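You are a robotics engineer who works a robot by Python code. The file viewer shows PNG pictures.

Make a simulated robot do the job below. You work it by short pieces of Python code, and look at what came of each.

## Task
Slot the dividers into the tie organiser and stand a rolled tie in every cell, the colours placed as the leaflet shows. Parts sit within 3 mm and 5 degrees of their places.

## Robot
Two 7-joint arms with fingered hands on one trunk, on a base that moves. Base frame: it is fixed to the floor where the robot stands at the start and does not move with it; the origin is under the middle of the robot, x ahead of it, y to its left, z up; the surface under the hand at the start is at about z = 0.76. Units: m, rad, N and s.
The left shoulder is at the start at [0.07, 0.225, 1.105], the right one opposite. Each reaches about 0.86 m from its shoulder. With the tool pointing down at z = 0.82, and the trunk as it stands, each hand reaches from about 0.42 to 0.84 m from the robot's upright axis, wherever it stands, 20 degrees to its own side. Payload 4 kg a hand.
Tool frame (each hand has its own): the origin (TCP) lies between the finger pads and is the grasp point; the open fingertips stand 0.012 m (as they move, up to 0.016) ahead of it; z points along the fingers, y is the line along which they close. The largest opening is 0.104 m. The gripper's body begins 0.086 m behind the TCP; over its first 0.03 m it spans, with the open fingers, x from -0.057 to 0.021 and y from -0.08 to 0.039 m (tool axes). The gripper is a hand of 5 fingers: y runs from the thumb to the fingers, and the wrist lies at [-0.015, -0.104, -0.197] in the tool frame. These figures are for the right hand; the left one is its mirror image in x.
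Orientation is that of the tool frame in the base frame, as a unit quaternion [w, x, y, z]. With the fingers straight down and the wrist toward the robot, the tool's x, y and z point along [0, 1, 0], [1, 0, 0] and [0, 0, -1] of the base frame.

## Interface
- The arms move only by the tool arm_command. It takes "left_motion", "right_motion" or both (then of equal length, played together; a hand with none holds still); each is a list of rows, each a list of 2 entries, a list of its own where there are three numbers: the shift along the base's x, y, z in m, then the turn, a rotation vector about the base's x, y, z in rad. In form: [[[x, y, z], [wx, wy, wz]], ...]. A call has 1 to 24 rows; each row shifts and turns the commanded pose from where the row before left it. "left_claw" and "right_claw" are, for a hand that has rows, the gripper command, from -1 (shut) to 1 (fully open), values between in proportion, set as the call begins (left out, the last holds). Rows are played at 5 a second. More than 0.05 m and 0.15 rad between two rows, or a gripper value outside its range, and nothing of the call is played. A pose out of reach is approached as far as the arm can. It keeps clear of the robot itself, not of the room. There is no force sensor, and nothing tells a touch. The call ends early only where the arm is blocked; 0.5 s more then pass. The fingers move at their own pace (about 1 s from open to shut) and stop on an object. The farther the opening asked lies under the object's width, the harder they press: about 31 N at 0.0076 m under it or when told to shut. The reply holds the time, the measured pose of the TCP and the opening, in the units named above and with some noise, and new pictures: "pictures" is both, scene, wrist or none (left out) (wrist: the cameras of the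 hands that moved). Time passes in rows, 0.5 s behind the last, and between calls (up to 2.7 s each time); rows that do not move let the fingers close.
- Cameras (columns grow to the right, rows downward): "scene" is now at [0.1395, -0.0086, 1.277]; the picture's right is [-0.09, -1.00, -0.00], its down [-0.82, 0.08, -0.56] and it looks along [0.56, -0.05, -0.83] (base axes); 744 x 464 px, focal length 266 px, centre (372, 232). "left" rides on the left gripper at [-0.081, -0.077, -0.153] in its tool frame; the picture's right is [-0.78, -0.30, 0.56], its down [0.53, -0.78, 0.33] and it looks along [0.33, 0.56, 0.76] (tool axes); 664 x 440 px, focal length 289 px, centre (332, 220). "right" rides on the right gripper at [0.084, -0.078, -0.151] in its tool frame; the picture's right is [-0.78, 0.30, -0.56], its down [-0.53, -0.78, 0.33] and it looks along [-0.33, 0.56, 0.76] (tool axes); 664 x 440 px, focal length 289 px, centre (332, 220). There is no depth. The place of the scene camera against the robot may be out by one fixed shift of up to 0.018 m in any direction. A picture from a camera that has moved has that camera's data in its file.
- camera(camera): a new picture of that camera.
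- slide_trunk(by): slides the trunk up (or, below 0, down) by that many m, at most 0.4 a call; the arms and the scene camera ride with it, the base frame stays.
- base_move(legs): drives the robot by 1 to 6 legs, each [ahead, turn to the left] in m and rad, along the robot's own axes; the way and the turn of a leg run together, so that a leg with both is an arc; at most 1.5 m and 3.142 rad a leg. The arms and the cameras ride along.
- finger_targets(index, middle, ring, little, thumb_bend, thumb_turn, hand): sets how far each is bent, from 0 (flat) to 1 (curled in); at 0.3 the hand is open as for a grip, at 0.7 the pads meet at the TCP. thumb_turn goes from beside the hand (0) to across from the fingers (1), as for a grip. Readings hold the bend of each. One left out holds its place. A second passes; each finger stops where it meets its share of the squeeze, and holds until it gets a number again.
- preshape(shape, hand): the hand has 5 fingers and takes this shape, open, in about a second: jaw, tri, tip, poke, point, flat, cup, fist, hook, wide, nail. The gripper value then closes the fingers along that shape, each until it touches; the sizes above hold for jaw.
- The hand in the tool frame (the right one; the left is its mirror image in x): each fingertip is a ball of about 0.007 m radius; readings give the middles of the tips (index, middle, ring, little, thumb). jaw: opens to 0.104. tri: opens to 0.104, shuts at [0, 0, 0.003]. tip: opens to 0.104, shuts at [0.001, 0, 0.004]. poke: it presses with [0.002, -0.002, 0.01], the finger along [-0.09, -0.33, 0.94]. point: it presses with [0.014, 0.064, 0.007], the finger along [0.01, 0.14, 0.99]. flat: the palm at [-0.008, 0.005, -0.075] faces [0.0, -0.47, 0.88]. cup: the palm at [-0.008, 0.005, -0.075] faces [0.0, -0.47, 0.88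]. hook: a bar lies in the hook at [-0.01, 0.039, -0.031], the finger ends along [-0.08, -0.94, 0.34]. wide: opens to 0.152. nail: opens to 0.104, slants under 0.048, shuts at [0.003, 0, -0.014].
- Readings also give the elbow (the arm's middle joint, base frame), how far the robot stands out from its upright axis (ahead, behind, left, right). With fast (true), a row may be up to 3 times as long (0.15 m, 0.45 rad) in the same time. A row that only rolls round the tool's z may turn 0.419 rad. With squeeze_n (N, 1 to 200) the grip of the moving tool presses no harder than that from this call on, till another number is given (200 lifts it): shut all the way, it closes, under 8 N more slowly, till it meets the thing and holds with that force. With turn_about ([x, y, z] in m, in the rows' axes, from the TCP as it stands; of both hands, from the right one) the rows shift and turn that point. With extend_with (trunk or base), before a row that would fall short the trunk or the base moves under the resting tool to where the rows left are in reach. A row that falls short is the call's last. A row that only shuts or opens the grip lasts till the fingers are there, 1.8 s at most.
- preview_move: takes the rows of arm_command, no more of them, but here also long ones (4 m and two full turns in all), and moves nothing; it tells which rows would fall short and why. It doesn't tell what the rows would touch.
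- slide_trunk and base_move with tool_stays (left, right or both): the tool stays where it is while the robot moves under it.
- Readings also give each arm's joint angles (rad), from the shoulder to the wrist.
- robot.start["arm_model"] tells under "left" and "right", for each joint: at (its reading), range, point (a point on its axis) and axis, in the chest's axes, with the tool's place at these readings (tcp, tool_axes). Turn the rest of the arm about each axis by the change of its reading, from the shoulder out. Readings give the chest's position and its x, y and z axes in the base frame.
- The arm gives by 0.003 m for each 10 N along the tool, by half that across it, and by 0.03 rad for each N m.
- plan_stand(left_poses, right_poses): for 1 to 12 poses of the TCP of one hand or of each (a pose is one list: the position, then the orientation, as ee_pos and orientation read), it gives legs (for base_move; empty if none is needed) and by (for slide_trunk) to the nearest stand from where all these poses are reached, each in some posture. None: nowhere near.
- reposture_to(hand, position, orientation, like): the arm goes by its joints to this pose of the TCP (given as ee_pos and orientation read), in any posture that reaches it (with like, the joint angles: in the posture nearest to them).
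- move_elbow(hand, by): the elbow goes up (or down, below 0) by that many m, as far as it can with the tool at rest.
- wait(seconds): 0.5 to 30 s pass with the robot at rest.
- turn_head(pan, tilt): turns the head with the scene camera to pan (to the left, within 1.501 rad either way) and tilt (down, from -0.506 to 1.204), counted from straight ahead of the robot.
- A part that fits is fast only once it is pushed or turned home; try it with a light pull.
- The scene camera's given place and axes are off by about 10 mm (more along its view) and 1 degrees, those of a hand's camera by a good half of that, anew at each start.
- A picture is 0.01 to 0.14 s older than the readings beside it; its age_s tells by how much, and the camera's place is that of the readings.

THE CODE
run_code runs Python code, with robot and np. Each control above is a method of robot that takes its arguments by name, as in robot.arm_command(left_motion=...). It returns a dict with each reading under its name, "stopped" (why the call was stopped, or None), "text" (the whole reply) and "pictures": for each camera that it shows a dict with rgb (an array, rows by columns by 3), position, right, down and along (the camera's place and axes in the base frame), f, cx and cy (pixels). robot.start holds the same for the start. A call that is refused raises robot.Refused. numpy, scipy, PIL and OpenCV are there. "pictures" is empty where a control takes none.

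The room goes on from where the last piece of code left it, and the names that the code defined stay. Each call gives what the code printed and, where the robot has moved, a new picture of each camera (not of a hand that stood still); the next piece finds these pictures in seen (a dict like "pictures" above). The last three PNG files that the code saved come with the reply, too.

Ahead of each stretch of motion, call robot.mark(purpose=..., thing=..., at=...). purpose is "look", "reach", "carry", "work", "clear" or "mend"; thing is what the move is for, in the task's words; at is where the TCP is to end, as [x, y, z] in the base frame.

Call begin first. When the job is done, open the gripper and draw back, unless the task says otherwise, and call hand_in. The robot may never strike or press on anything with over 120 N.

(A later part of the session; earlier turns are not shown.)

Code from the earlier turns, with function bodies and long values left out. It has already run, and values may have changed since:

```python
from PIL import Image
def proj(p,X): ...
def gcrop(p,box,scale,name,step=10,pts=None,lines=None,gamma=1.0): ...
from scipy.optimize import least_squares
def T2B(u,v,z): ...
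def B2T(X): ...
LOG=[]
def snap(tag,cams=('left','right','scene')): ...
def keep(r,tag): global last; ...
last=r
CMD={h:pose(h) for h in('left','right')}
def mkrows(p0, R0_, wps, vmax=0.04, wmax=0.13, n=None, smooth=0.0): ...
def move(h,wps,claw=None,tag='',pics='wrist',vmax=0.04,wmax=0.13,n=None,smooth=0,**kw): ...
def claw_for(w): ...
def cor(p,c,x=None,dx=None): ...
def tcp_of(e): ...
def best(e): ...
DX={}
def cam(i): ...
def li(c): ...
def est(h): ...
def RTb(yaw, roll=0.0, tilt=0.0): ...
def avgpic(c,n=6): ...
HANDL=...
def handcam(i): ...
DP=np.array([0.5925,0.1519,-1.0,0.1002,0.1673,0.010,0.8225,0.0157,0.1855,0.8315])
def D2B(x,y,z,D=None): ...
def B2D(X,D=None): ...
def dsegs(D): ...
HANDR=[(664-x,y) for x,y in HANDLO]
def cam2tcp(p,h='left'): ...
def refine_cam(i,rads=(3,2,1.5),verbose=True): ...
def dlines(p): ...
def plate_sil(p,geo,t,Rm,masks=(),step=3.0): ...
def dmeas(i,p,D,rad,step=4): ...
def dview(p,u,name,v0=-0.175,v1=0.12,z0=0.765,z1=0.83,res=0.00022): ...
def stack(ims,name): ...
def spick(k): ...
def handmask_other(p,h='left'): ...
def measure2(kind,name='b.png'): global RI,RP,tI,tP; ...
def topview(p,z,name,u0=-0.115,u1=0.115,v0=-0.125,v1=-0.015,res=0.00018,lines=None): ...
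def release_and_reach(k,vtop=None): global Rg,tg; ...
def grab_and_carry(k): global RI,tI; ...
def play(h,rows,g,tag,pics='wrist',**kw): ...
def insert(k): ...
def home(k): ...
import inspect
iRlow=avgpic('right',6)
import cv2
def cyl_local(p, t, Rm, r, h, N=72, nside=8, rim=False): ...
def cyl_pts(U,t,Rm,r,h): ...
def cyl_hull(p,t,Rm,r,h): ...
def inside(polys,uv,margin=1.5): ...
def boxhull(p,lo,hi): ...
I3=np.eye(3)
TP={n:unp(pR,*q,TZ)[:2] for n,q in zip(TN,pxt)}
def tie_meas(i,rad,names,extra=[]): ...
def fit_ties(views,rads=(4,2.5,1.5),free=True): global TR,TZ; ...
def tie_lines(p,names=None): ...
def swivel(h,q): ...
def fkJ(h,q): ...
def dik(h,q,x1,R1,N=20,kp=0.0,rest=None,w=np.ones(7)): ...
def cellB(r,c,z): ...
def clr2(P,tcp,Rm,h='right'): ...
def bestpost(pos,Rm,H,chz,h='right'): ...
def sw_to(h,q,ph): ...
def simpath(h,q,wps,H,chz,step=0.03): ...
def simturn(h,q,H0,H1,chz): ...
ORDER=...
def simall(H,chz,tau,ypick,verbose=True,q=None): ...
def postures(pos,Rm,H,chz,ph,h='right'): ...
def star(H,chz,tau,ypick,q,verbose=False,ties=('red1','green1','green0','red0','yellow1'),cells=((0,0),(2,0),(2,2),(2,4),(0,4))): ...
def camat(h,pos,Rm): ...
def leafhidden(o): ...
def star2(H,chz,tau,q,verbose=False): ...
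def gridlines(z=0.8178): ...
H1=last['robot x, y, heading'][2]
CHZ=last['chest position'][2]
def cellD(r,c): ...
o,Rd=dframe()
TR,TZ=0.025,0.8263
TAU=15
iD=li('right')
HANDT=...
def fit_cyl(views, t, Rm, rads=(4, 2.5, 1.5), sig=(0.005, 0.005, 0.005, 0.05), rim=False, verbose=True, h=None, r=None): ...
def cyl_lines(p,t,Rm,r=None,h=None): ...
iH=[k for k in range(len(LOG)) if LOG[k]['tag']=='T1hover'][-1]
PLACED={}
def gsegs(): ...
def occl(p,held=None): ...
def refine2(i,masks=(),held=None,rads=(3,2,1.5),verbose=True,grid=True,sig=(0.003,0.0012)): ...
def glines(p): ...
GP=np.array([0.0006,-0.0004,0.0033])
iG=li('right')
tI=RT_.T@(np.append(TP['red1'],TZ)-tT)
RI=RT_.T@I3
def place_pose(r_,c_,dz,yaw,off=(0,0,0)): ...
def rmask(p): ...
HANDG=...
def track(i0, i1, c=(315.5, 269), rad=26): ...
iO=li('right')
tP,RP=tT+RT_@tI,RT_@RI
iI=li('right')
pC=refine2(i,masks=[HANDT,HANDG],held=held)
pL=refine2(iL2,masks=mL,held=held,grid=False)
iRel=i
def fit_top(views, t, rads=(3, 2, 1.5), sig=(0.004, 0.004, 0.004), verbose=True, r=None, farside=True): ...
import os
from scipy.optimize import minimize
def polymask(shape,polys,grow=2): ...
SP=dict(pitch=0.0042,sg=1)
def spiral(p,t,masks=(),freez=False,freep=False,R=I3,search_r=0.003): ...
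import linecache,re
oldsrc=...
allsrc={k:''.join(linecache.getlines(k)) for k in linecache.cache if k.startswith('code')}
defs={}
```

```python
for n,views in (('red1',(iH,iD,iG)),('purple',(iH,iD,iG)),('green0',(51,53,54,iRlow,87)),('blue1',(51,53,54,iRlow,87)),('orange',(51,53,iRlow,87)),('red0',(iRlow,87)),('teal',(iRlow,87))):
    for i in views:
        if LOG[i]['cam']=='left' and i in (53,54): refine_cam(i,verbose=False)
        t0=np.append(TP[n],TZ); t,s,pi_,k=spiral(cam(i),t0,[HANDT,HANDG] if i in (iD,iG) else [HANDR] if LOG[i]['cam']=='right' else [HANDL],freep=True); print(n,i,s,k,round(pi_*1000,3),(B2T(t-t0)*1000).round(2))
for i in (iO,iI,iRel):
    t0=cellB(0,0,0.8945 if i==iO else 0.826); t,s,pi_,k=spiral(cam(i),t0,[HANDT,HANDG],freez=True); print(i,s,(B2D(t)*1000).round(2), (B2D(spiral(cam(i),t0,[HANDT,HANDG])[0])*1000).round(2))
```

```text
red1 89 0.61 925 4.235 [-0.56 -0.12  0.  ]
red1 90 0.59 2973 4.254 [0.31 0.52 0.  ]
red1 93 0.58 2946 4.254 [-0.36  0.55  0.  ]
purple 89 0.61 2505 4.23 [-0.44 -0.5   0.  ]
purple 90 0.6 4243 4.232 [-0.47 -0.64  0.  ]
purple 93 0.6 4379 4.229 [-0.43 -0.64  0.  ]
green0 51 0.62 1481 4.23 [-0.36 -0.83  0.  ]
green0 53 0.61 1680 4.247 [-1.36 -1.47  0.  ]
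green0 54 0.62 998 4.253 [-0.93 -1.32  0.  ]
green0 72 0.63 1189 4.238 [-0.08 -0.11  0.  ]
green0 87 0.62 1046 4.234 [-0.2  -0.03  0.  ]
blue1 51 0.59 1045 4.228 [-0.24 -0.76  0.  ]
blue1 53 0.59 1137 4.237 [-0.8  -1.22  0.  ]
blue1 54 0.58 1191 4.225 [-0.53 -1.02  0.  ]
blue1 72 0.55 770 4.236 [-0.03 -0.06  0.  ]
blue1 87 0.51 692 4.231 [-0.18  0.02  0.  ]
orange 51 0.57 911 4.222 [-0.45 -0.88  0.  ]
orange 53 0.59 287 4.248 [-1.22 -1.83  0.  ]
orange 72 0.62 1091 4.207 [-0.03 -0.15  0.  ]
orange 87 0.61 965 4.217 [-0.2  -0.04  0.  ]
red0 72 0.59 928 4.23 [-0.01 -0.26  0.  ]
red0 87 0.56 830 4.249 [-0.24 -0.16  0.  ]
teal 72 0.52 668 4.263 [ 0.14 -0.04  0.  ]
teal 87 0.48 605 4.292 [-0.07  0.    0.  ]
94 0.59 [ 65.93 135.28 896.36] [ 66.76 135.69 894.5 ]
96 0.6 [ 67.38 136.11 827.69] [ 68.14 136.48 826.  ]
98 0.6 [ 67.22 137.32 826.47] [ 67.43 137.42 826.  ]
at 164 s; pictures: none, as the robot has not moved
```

```python
ZP=0.8258; ROLL=-0.6; ZB=0.8230; PLACED[(0,0)]=D2B(0.0674,0.1374,ZP); del_TP={'red1':TP.pop('red1')}
def cname(n): return n.rstrip('01')+' tie'
def yaw_for(r_,c_):
    if r_==2 and c_<4: return 52.5
    if c_==4 and r_<2: return 37.5
    return 45
def grasp_pose(n,yp):
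    Rp=RTb(yp,ROLL,TAU); return np.append(TP[n],ZB)-Rp@GP,Rp
def reach_wps(n,yp,side=0.0012):
    c,Rc=CMD['right']; tg,Rp=grasp_pose(n,yp); y=Rc[:,1]*[1,1,0]; top=0.885; d=(tg-c)*[1,1,0]; L=np.linalg.norm(d); u=d/L
    a=np.append(c[:2],top); b=np.append(tg[:2],top)
    return [(c+side*y+[0,0,0.012],Rc),(c+side*y+[0,0,0.035],Rc),(a+u*0.03,Rc),(b-u*0.02,Rp),(tg+[0,0,0.05],Rp),(tg+[0,0,0.026],Rp)]
def carry_wps(c,Rp,g,stop=0.015):
    d=(g[0]-c)*[1,1,0]; u=d/np.linalg.norm(d); top=0.912
    return [(c+[0,0,0.064],Rp),(np.append(c[:2],top)+u*0.025,Rp),(np.append(g[0][:2],top)-u*0.015,g[1]),(g[0]+[0,0,0.076],g[1]),(g[0]+[0,0,stop],g[1])]
def plan(k,cands=None,verbose=True):
    n,r_,c_=ORDER[k]; yc=yaw_for(r_,c_); out=[]; q0=np.array(last['right_joint angles'])
    for yp in cands or (yc,yc-15,yc+12,yc-30,yc-45):
        tg,Rp=grasp_pose(n,yp); g=place_pose(r_,c_,0,yc)
        q1,w1,m1,_,cd1,E1=simpath('right',q0,reach_wps(n,yp)+[(tg,Rp)],H1,CHZ,0.04)
        q2,w2,m2,q4,cd2,E2=simpath('right',q1,carry_wps(tg,Rp,g,0),H1,CHZ,0.04)
        w=np.minimum(w1,w2); out.append((yp,min(m1,m2),w))
        if verbose: print(n,(r_,c_),'yp',yp,'mg',round(m1,2),round(m2,2),'clr',(w1*1000).round(),(w2*1000).round(),'sw',round(swivel('right',q1)),round(swivel('right',q2)),q1.round(2))
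    return out
plan(1);
```

```text
black0 (1, 0) yp 45 mg 0.5 0.44 clr [ 73.  97. 147.  81.] [ 90. 103. 121.  76.] sw 29 5 [ 1.35  1.62 -2.06  1.9   2.02 -0.28 -0.49]
black0 (1, 0) yp 30 mg 0.39 0.34 clr [ 73.  97. 131.  71.] [ 91. 104. 108.  70.] sw 29 6 [ 1.32  1.66 -2.08  2.01  0.94 -0.2   0.75]
black0 (1, 0) yp 57 mg 0.56 0.52 clr [ 73.  97. 158.  89.] [ 86.  99. 131.  82.] sw 28 2 [ 1.23  1.58 -1.92  1.81  2.3  -0.44 -0.9 ]
black0 (1, 0) yp 15 mg 0.29 0.24 clr [ 73.  97. 114.  65.] [ 92. 102.  93.  68.] sw 30 6 [ 1.31  1.66 -2.1   2.11  0.23 -0.39  1.64]
black0 (1, 0) yp 0 mg 0.21 0.15 clr [73. 97. 96. 62.] [93. 87. 79. 68.] sw 30 7 [ 1.18  1.62 -2.01  2.19  0.07 -0.66  2.01]
at 164 s; pictures: none, as the robot has not moved
```

```python
_dik=dik; TRACE=[]
def dik(h,q,*a,**k):
    q=_dik(h,q,*a,**k); TRACE.append(q); return q
def plan(k,cands=None,verbose=True):
    n,r_,c_=ORDER[k]; yc=yaw_for(r_,c_); out=[]; q0=np.array(last['right_joint angles'])
    for yp in cands or (yc,yc+12,yc-15,yc-30,yc-45):
        tg,Rp=grasp_pose(n,yp); g=place_pose(r_,c_,0,yc); TRACE.clear()
        q1,w1,m1,_,cd1,E1=simpath('right',q0,reach_wps(n,yp)+[(tg,Rp)],H1,CHZ,0.04)
        q2,w2,m2,q4,cd2,E2=simpath('right',q1,carry_wps(tg,Rp,g,0),H1,CHZ,0.04)
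        T=np.array(TRACE); dq=np.abs(np.diff(T,axis=0)); w=np.minimum(w1,w2)
        sc=min(min(m1,m2)/0.3,w.min()/0.04,1)-0.5*max(0,dq.max()-0.25)/0.25-abs(yp-yc)/150-dq.sum()/100
        out.append((sc,yp,min(m1,m2),w))
        if verbose: print(n,(r_,c_),'yp',yp,'sc',round(sc,2),'mg',round(m1,2),round(m2,2),'clr',(w*1000).round(),'dqmax',dq.max().round(2),'sw',round(swivel('right',q1)),round(swivel('right',q2)),q1.round(2))
    return max(out,key=lambda o:o[0])
def go_reach(k,yp,release=False):
    global YP
    n,r_,c_=ORDER[k]; YP=yp; wps=reach_wps(n,yp); c,Rc=CMD['right']
    robot.mark(purpose='reach',thing=cname(n),at=grasp_pose(n,yp)[0].tolist())
    rows=mkrows(c,Rc,wps[:1],n=1)+mkrows(*wps[0],wps[1:],vmax=0.046,wmax=0.12)
    t=robot.preview_move(right_motion=rows)['text']; assert t.startswith('every row'),t
    play('right',rows,wps[-1],n+'_hover')
    return look_tie(n)
def look_tie(n,show=True):
    # where the next tie stands against the hand
    global iHov,dTie
    iHov=avgpic('right',3); p=cam(iHov); t0=np.append(TP[n],TZ); t,s,_,kk=spiral(p,t0,[HANDT,HANDG]); tT,RT_=cam2tcp(p,'right')
    dTie=(t-t0)-(tT-CMD['right'][0]); tz=spiral(p,t,[HANDT,HANDG],freez=True,search_r=0.0008)[0]
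    print('spiral',s,kk,'tie seen - map',(B2T(t-t0)*1000).round(1),'z by size',round((tz[2]-TZ)*1000,1),'reading-cmd',(B2T(tT-CMD['right'][0])*1000).round(1),'-> correction',(B2T(dTie)*1000).round(1))
    if show: gcrop(p,(140,140,480,440),3,'a.png',20,lines=tie_lines(p),gamma=0.7)
    return s
b=plan(1); print(b)
go_reach(1,b[1])
```

```text
black0 (1, 0) yp 45 sc 0.87 mg 0.5 0.44 clr [ 73.  97. 121.  76.] dqmax 0.23 sw 29 5 [ 1.35  1.62 -2.06  1.9   2.02 -0.28 -0.49]
black0 (1, 0) yp 57 sc 0.79 mg 0.56 0.52 clr [ 73.  97. 131.  82.] dqmax 0.22 sw 28 2 [ 1.23  1.58 -1.92  1.81  2.3  -0.44 -0.9 ]
black0 (1, 0) yp 30 sc 0.77 mg 0.39 0.34 clr [ 73.  97. 108.  70.] dqmax 0.22 sw 29 6 [ 1.32  1.66 -2.08  2.01  0.94 -0.2   0.75]
black0 (1, 0) yp 15 sc 0.46 mg 0.29 0.24 clr [73. 97. 93. 65.] dqmax 0.25 sw 30 6 [ 1.31  1.66 -2.1   2.11  0.23 -0.39  1.64]
black0 (1, 0) yp 0 sc -0.01 mg 0.21 0.15 clr [73. 87. 79. 62.] dqmax 0.29 sw 30 7 [ 1.18  1.62 -2.01  2.19  0.07 -0.66  2.01]
(np.float64(0.868336093939219), 45, np.float64(0.4440007708654692), array([0.0727, 0.0974, 0.1214, 0.0761]))
right T [ 0.5146 -0.181   0.8528] err [-0.7 -0.2  0.8] rot err deg [ 0.07 -0.02 -0.08] open 0.0551 
   elbow [ 0.2941 -0.4763  1.2154] leaf clr [0.305 0.287 0.252 0.179] q [1.309, 1.689, -1.941, 1.962, 1.913, -0.358, -0.372] chest z 1.2152 stopped None
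spiral 0.54 2322 tie seen - map [0.  1.5 0. ] z by size 0.3 reading-cmd [-1.  -0.4 -0.1] -> correction [1.  2.  0.1]
at 167 s; pictures: scene, right, a.png
```

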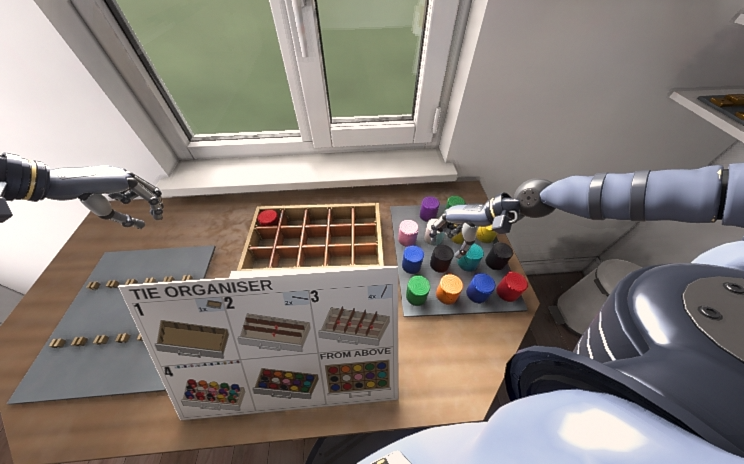

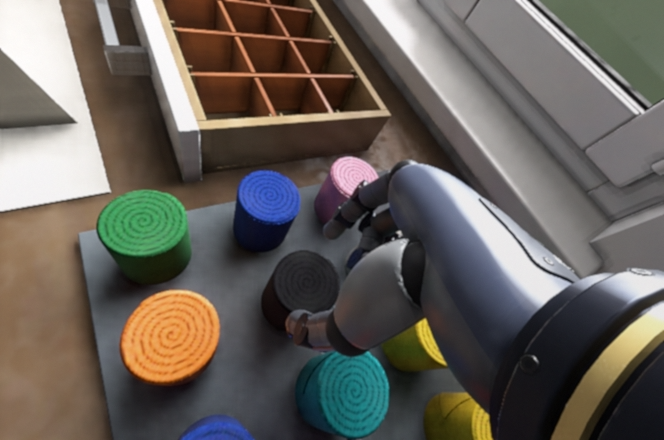

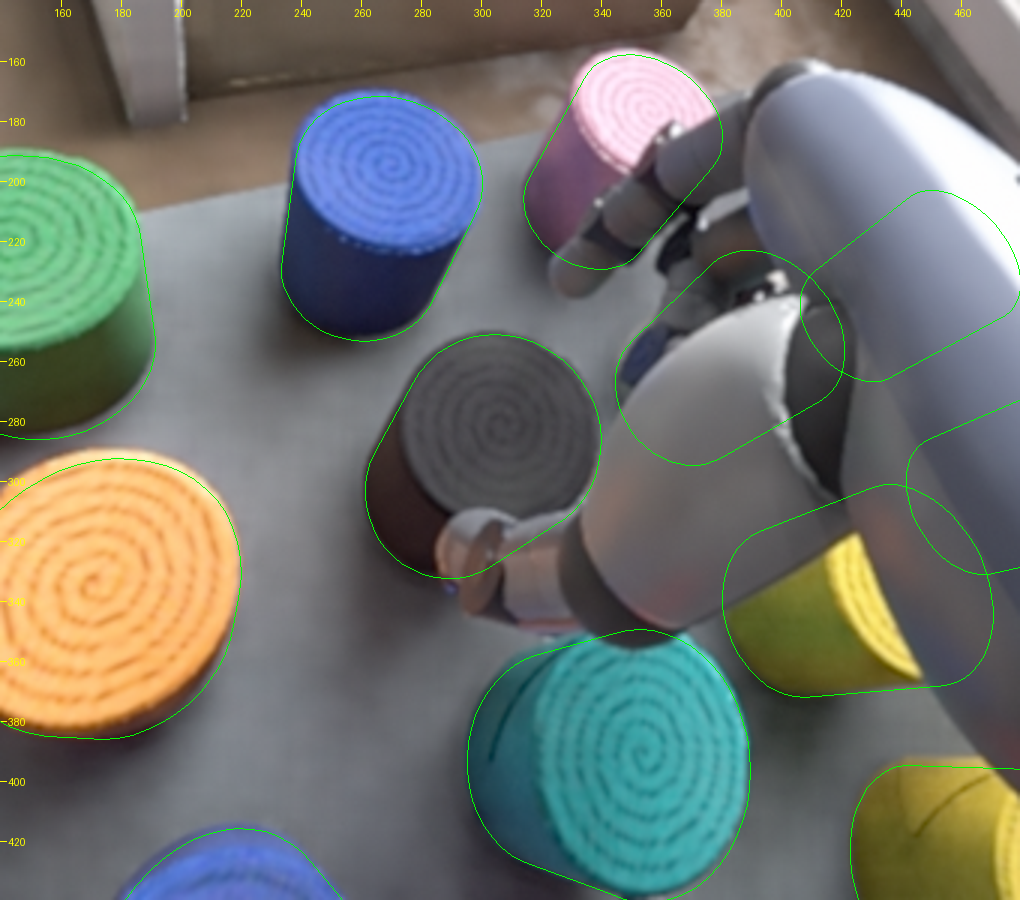

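```python
GP=np.array([0.0009,0.0005,0.0031])
def refine3(i,masks,skip=(),verbose=True):
    # camera pose from the drawer's edges and the spirals of the ties still on the mat
    c=LOG[i]['cam']; p=refine2(i,masks=masks,verbose=False) ; dx=DX[i].copy(); Sg=dsegs(DP); obs=[]
    for n in TP:
        if n in skip: continue
        t0=np.append(TP[n],TZ)
        if (t0-p['position'])@p['along']<0.08 or np.linalg.norm(t0-p['position'])>0.36: continue
        uv=proj(p,t0)
        if not(0<uv[0]<664 and 0<uv[1]<440): continue
        t,s,_,kk=spiral(p,t0,masks)
        if s>0.45 and kk>900: obs.append((n,t0,proj(p,t)))
    K,al,m_,n_=dmeas(i,p,DP,1.5,step=3); X=Sg[K,0]+al[:,None]*(Sg[K,1]-Sg[K,0])
    def f(x):
        q=cor(best(LOG[i]),c,None,x)
        return np.concatenate([((proj(q,X)-m_)*n_).sum(1)/1.5 if len(X) else []]+[(proj(q,t0)-uv)/0.35 for _,t0,uv in obs]+[x/np.array([0.003]*3+[0.0012]*3)])
    r=least_squares(f,dx,loss='soft_l1',x_scale=1e-3); DX[i]=r.x; p=cam(i)
    if verbose: print('cam',B2T(r.x[3:]*1000).round(1),np.degrees(B2T(r.x[:3])).round(2),'edges',len(X),{n:(proj(p,t0)-uv).round(1).tolist() for n,t0,uv in obs})
    return p
def look_tie(n,show=False):
    global iHov,dTie
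    iHov=avgpic('right',3); p=refine3(iHov,[HANDT,HANDG]); t0=np.append(TP[n],TZ); t,s,_,kk=spiral(p,t0,[HANDT,HANDG]); tT,RT_=cam2tcp(p,'right')
    if s<0.4: t=t0
    c,Rc=CMD['right']; e=(tT+RT_@GP)-(c+Rc@GP); dTie=(t-t0)-e
    print('spiral',s,kk,'tie - map',(B2T(t-t0)*1000).round(1),'seen-cmd',(B2T(e)*1000).round(1),'reading-cmd',(B2T(tcp_of(LOG[iHov])[0]-c)*1000).round(1),'-> correction',(B2T(dTie)*1000).round(1))
    if show: gcrop(p,(140,140,480,440),3,'a.png',20,lines=tie_lines(p),gamma=0.7)
    return s
def pinch(k):
    global iG,tI,RI
    n=ORDER[k][0]; tg,Rp=grasp_pose(n,YP); tg=tg+np.clip(dTie,-0.004,0.004)
    rows=[[((tg-CMD['right'][0])*[0.7,0.7,0.3]).tolist(),[0,0,0]],[((tg-CMD['right'][0])*[0.3,0.3,0.45]).tolist(),[0,0,0]],[((tg-CMD['right'][0])*[0,0,0.25]).tolist(),[0,0,0]]]
    r=keep(robot.arm_command(right_motion=rows,right_claw=claw_for(0.062),pictures='wrist'),n+'_down'); CMD['right']=(tg,Rp)
    i=li('right'); p=refine3(i,[HANDT,HANDG],verbose=False); tT,RT_=cam2tcp(p,'right'); t,s,_,kk=spiral(p,np.append(TP[n],TZ),[HANDT,HANDG]); gp=tT+RT_@GP
    off=RT_.T@((t-gp)*[1,1,0]); depth=TZ-gp[2]; print('before grip: spiral',s,'axis off (tool x,y) mm',(off[:2]*1000).round(1),'depth',round(depth*1000,1),'stopped',r['stopped'])
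    if r['stopped'] or s<0.35 or np.abs(off).max()>0.0035 or not 0.0021<depth<0.0055: return False
    return shut(k)
def shut(k):
    global iG,tI,RI
    n=ORDER[k][0]
    r=keep(robot.arm_command(right_motion=[[[0,0,0],[0,0,0]]],right_claw=-1,squeeze_n=8,pictures='wrist'),n+'_grip')
    iG=avgpic('right',3); p=refine3(iG,[HANDT,HANDG],skip=(n,),verbose=False); tT,RT_=cam2tcp(p,'right'); t,s,_,kk=spiral(p,np.append(TP[n],TZ),[HANDT,HANDG])
    tI=RT_.T@(t-tT); RI=RT_.T@I3
    print('gripped: opening',r['right_opening'],r['right_fingertips'][0],r['right_fingertips'][4],'spiral',s,'moved',(B2T(t-np.append(TP[n],TZ))*1000).round(1),'top in tool',(tI*1000).round(1),'depth',round((TZ-(tT+RT_@GP)[2])*1000,1))
    return 0.040<r['right_opening']<0.051 and s>0.35
look_tie('black0')
ok=pinch(1); print(ok)
```

```text
cam [ 0.6 -1.1 -1. ] [-0.05 -0.02  0.19] edges 300 {'green0': [0.5, -0.1], 'orange': [0.0, -0.1], 'blue1': [0.2, 0.3], 'black0': [-0.0, 0.4], 'teal': [-0.4, 0.6]}
spiral 0.55 2337 tie - map [0.2 0.3 0. ] seen-cmd [-0.5 -1.5 -1.1] reading-cmd [-1.  -0.4 -0.1] -> correction [0.6 1.7 1.1]
before grip: spiral 0.49 axis off (tool x,y) mm [ 0.3 -0.9] depth 2.7 stopped None
gripped: opening 0.0448 [0.0002, 0.0284, 0.004] [-0.0002, -0.0332, 0.0026] spiral 0.47 moved [1.1 0.6 0. ] top in tool [1.4 0.4 0.9] depth 2.2
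True
at 170 s; pictures: scene, right
```

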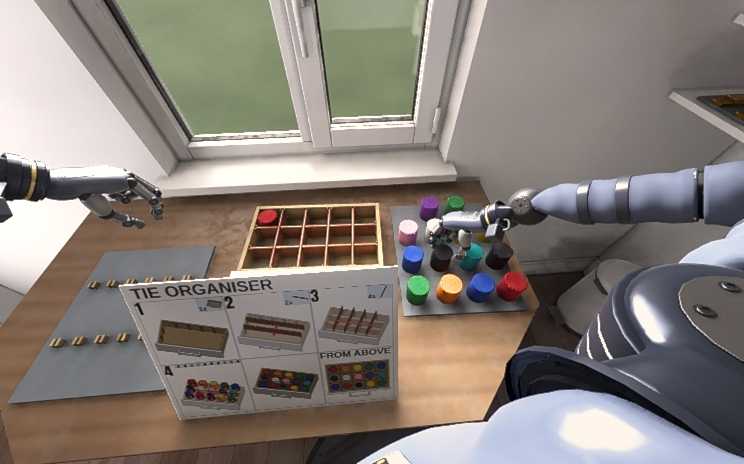

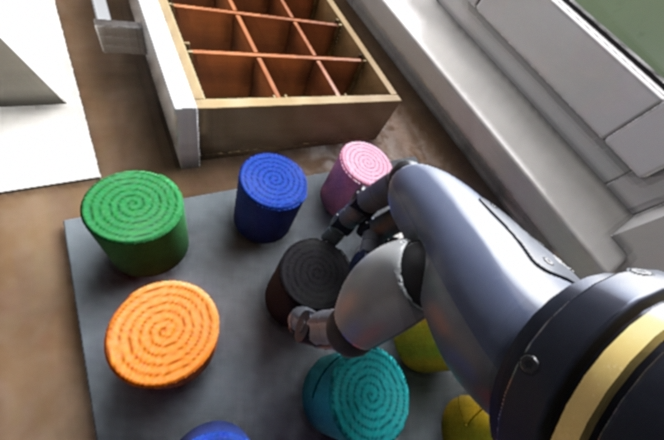

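```python
n,r_,c_=ORDER[1]; g=place_pose(r_,c_,0,yaw_for(r_,c_))
robot.mark(purpose='carry',thing=cname(n),at=g[0].tolist())
cG,RG=CMD['right']
move('right',[(cG+[0,0,0.012],RG)],n=2,tag='T2lift'); i=avgpic('right',4); print(track(iG,i),last['right_fingertips'][0],last['right_fingertips'][4])
p=refine3(i,[HANDT,HANDG],skip=(n,),verbose=False); tT,RT_=cam2tcp(p,'right')
for ii in (iG,i):
    hc=handcam(ii); print(spiral(hc,tI,[HANDT,HANDG],R=RI,freez=False)[:2], )
gcrop(handcam(i),(220,180,400,360),6,'a.png',20,lines=cyl_lines(handcam(i),tI,RI),gamma=0.6)
```

```text
right T [ 0.5148 -0.1792  0.8396] err [-0.6  0.6  0.7] rot err deg [ 0.05 -0.13 -0.09] open 0.0445 
   elbow [ 0.3012 -0.4711  1.2136] leaf clr [0.306 0.287 0.256 0.178] q [1.286, 1.66, -1.955, 1.939, 1.936, -0.318, -0.4] chest z 1.215 stopped None
(array([-0.3234,  0.391 ,  0.0042,  0.0008]), np.float32(0.9753099)) [0.0002, 0.0284, 0.004] [-0.0002, -0.0332, 0.0026]
(array([0.0014, 0.0004, 0.0009]), np.float64(0.47))
(array([0.0016, 0.    , 0.0009]), np.float64(0.49))
at 170 s; pictures: scene, right, a.png
```

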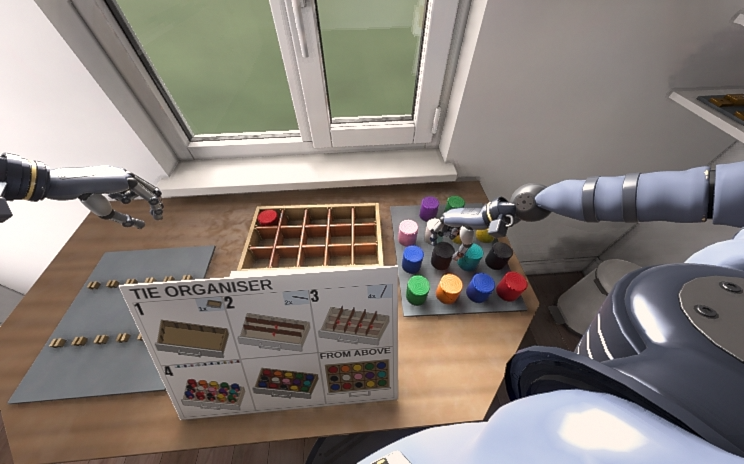

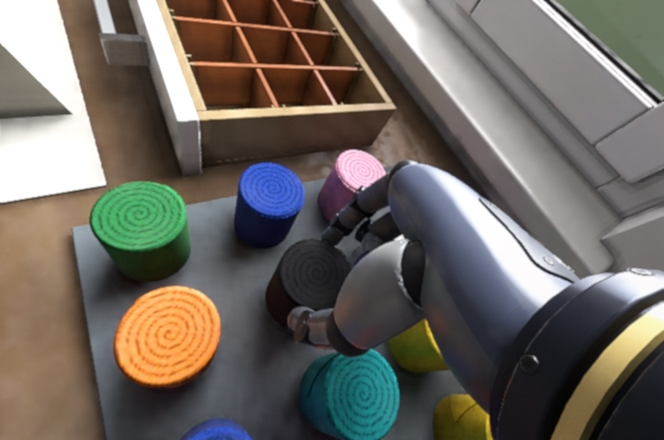

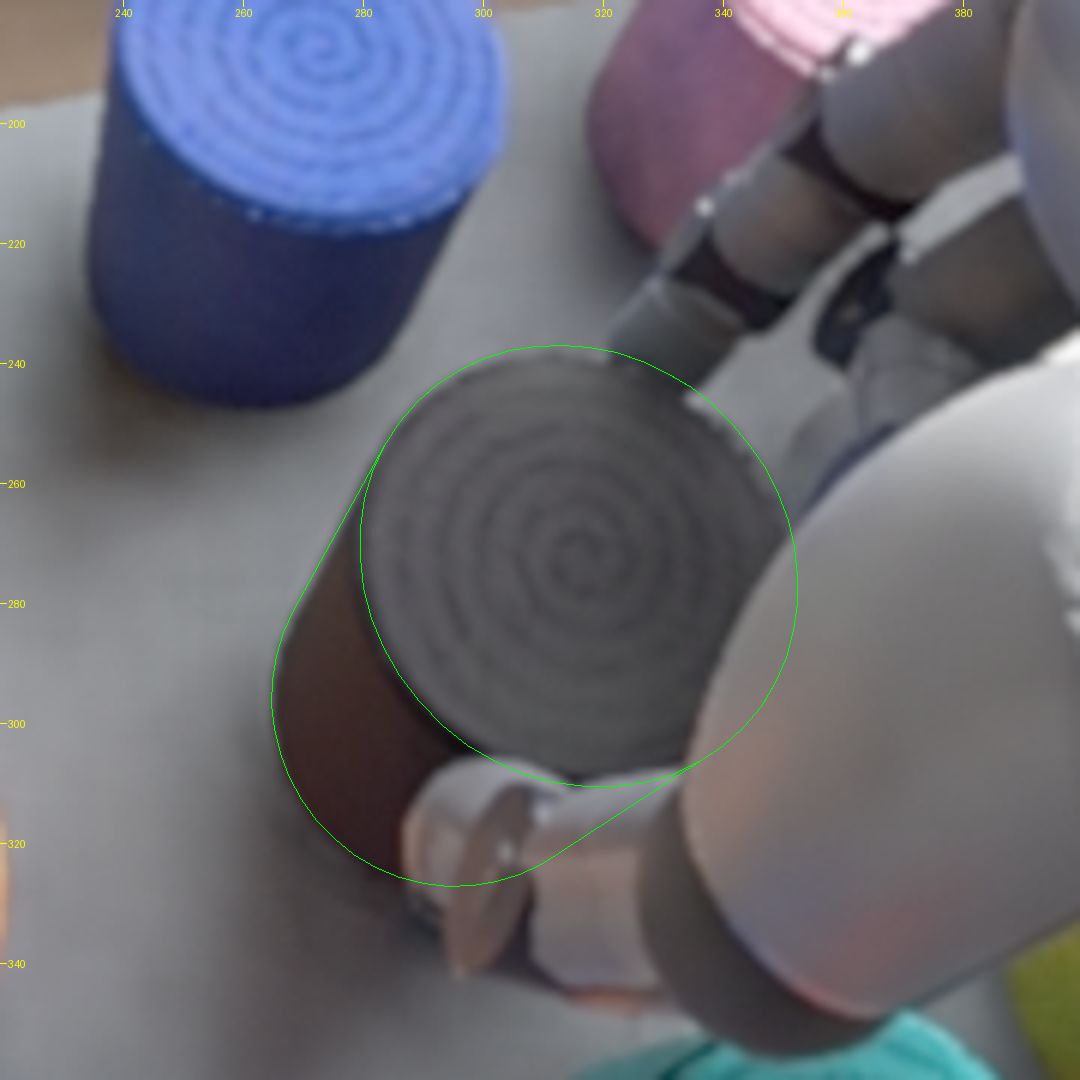

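```python
def held_meas(k,dz,show=True,tag=''):
    global tP,RP,pC,pL,iC,iLc
    n,r_,c_=ORDER[k]; iC=avgpic('right',4); tE,RE=est('right'); held=(tE+RE@tI,RE@RI)
    pC=refine2(iC,masks=[HANDG,HANDT],held=held,verbose=False); tT,RT_=cam2tcp(pC,'right'); RP=RT_@RI
    tP,s,_,kk=spiral(pC,tT+RT_@tI,[HANDT,HANDG],R=RP); tz=spiral(pC,tP,[HANDT,HANDG],R=RP,freez=True,search_r=0.0008)[0]
    goal=cellB(r_,c_,ZP+dz); bot=tP-RP[:,2]*0.0593
    print(tag,'spiral',s,'shift in hand',(RT_.T@(tP-tT)*1000-tI*1000).round(1),'z by size',round((tz[2]-tP[2])*1000,1),'| top - goal',(Rd.T@(tP-goal)*1000).round(1),'bottom',(Rd.T@(bot-goal)*1000)[:2].round(1),'seen-cmd',(B2T(tT-CMD['right'][0])*1000).round(1),'cam dx',B2T(DX[iC][3:]*1000).round(1))
    if show:
        _=snap('side',('left',)); iLc=avgpic('left',4); mL=rmask(cam(iLc)); pL=refine2(iLc,masks=mL,held=held,grid=False,verbose=False)
        gcrop(pC,(230,190,390,360),4,'t1.png',20,lines=cyl_lines(pC,goal,I3)[1:]+glines(pC)+dlines(pC),gamma=0.6)
        uv=proj(pL,tP); gcrop(pL,(int(uv[0])-40,int(uv[1])-40,int(uv[0])+45,int(uv[1])+45),8,'t2.png',10,lines=cyl_lines(pL,goal,I3),gamma=0.6)
        W=Image.new('RGB',(1330,680)); W.paste(Image.open('t1.png'),(0,0)); W.paste(Image.open('t2.png'),(645,0)); W.save('a.png'); os.remove('t1.png'); os.remove('t2.png')
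    return s,(tP+bot)/2*[1,1,0]+[0,0,tP[2]]-goal
def carry(k,c0=None):
    global gP
    n,r_,c_=ORDER[k]; gP=place_pose(r_,c_,0,yaw_for(r_,c_),off=BIAS); c,Rp=CMD['right']
    robot.mark(purpose='carry',thing=cname(n),at=gP[0].tolist())
    wps=carry_wps(c if c0 is None else c0,Rp,gP)
    rows=mkrows(c,Rp,wps[:4],vmax=0.042,wmax=0.1)
    # keep the pace into the descent, easing at its end
    rows+= [[[0,0,-z],[0,0,0]] for z in (0.024,0.024,0.013)]
    assert len(rows)<=24,len(rows)
    t=robot.preview_move(right_motion=rows)['text']; assert t.startswith('every row'),t
    play('right',rows,wps[-1],n+'_in')
    return held_meas(k,0.015,tag='stop:')
BIAS=T2B(0.0003,0.0008,0)
s,err=carry(1,cG); print(Rd.T@err*1000)
```

```text
right T [0.5978 0.2866 0.841 ] err [ 2.  -0.2 -0.3] rot err deg [0.06 0.13 0.19] open 0.0445 
   elbow [ 0.48   -0.1119  1.1359] leaf clr [0.16  0.158 0.208 0.157] q [1.316, 0.34, -1.758, 1.159, 1.175, -0.562, 0.824] chest z 1.218 stopped None
stop: spiral 0.53 shift in hand [-0.2 -0.1 -0.1] z by size -1.1 | top - goal [ 1.  -0.4 -0.6] bottom [0.5 0.3] seen-cmd [ 0.5 -1.  -0.6] cam dx [ 0.1 -2.3 -0.7]
[ 0.7093 -0.041  -0.5758]
at 174 s; pictures: scene, right, a.png
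```

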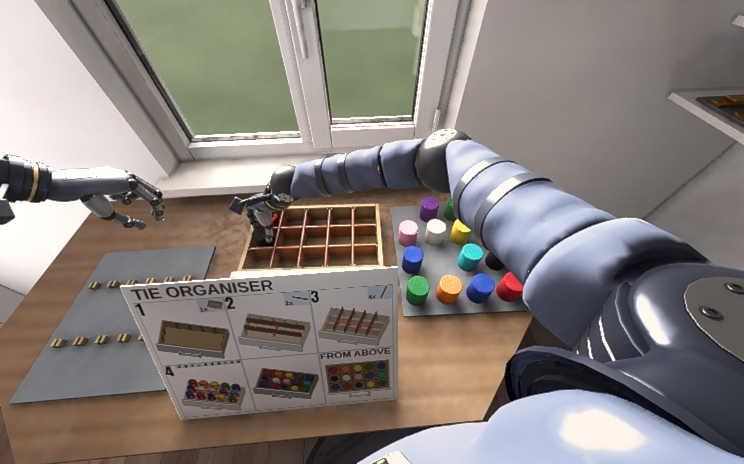

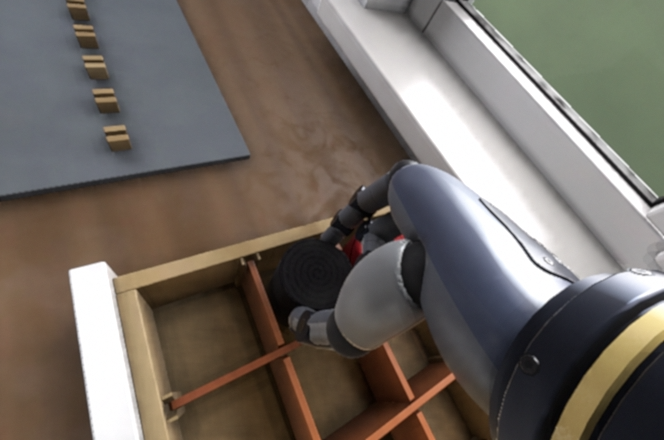

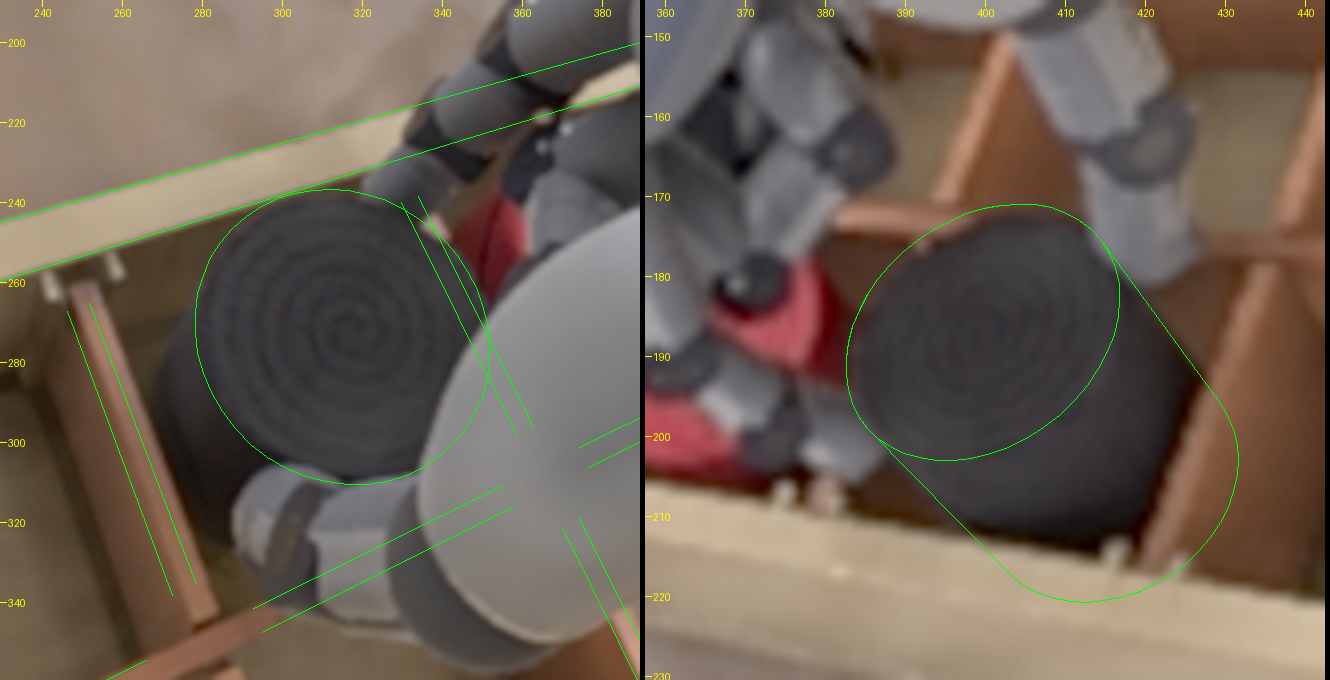

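```python
def set_down(k,err,press=0.0003):
    c,Rc=CMD['right']; d=-np.clip(err,-0.004,0.004)+[0,0,-0.015-press]
    rows=[[(d*[0.8,0.8,0.4]).tolist(),[0,0,0]],[(d*[0.2,0.2,0.4]).tolist(),[0,0,0]],[(d*[0,0,0.2]).tolist(),[0,0,0]]]
    r=keep(robot.arm_command(right_motion=rows,pictures='wrist'),ORDER[k][0]+'_set'); CMD['right']=(c+d,Rc)
    if r['stopped']: print('STOPPED',r['stopped'])
    return held_meas(k,0,show=False,tag='set:')
def let_go(k,w=0.0545):
    n,r_,c_=ORDER[k]; robot.mark(purpose='clear',thing=cname(n),at=(CMD['right'][0]+[0,0,0.035]).tolist())
    r=keep(robot.arm_command(right_motion=[[[0,0,0],[0,0,0]]],right_claw=claw_for(w),pictures='wrist'),n+'_rel')
    i=avgpic('right',4); goal=cellB(r_,c_,ZP); p=refine2(i,masks=[HANDG,HANDT],held=(goal,I3),verbose=False)
    t,s,_,kk=spiral(p,goal,[HANDT,HANDG]); tz=spiral(p,t,[HANDT,HANDG],freez=True,search_r=0.0008)[0]; tT,RT_=cam2tcp(p,'right')
    print('released: opening',r['right_opening'],r['right_fingertips'][0],r['right_fingertips'][4],'spiral',s,'off',(Rd.T@(t-goal)*1000)[:2].round(1),'z by size',round((tz[2]-ZP)*1000,1),'in tool',(RT_.T@(t-tT)*1000).round(1),'clock',r['clock'])
    PLACED[(r_,c_)]=t; del_TP[n]=TP.pop(n)
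    _=snap('side',('left',)); iL_=avgpic('left',4); mL=rmask(cam(iL_)); pL=refine2(iL_,masks=mL,grid=False,verbose=False)
    gcrop(p,(230,190,390,360),4,'t1.png',20,lines=cyl_lines(p,goal,I3)[1:]+glines(p)+dlines(p),gamma=0.6)
    uv=proj(pL,goal); gcrop(pL,(int(uv[0])-40,int(uv[1])-40,int(uv[0])+45,int(uv[1])+45),8,'t2.png',10,lines=cyl_lines(pL,goal,I3)[1:],gamma=0.6)
    W=Image.new('RGB',(1330,680)); W.paste(Image.open('t1.png'),(0,0)); W.paste(Image.open('t2.png'),(645,0)); W.save('b.png'); os.remove('t1.png'); os.remove('t2.png')
    return np.linalg.norm((t-goal)[:2]),RT_.T@(t-tT)
s,e2=set_down(1,err)
if s>0.35 and np.linalg.norm(e2[:2])<0.0018: res=let_go(1)
```

```text
set: spiral 0.53 shift in hand [-0.3  0.1 -0.1] z by size -0.1 | top - goal [ 0.4 -0.5  0.6] bottom [0.  0.3] seen-cmd [ 0.5 -1.1  0.3] cam dx [ 0.5 -3.3 -0.3]
released: opening 0.0519 [-0.0004, 0.0313, 0.0037] [0.0001, -0.0361, 0.004] spiral 0.54 off [ 1.2 -0.2] z by size 0.1 in tool [1.  1.3 0.3] clock 176.5
at 177 s; pictures: scene, right, b.png
```

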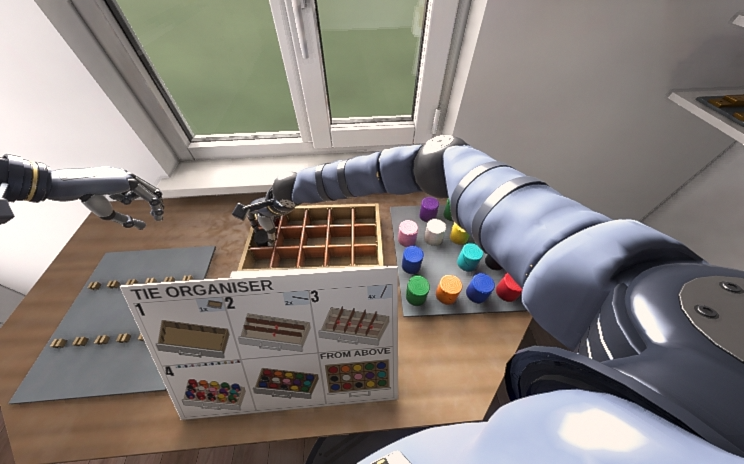

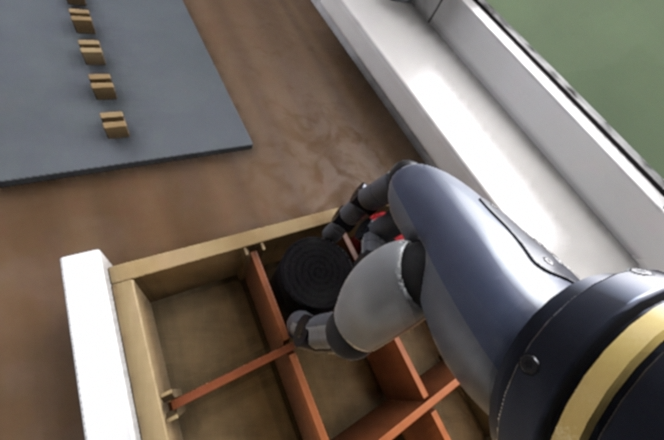

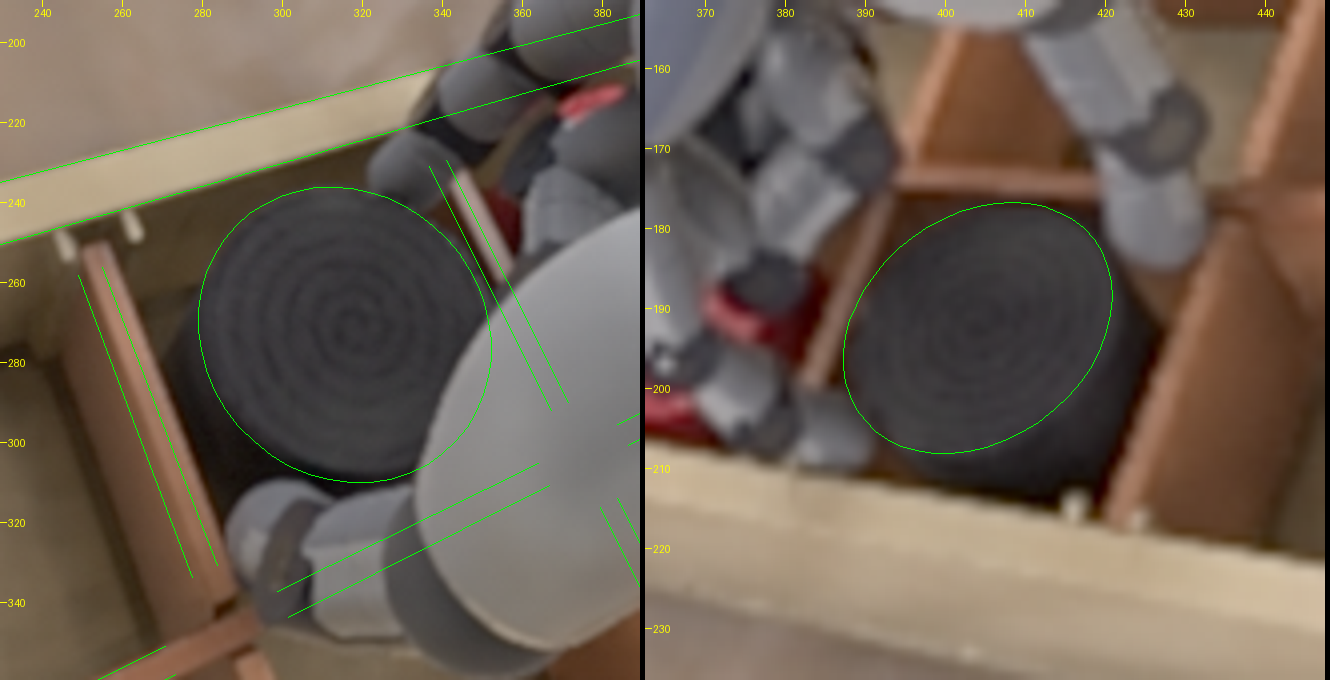

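```python
i=li('right'); p=cam(i); print(DX[i]*1000)
gcrop(p,(40,200,480,440),3.2,'a.png',20,lines=glines(p)+dlines(p),gamma=0.7)
p0=cor(best(LOG[i]),'right'); gcrop(p0,(40,200,480,440),3.2,'b.png',20,lines=glines(p0)+dlines(p0),gamma=0.7)
```

```text
[-1.7517 -0.8404  2.1035 -0.637   0.0034 -0.4063]
at 177 s; pictures: a.png, b.png
```

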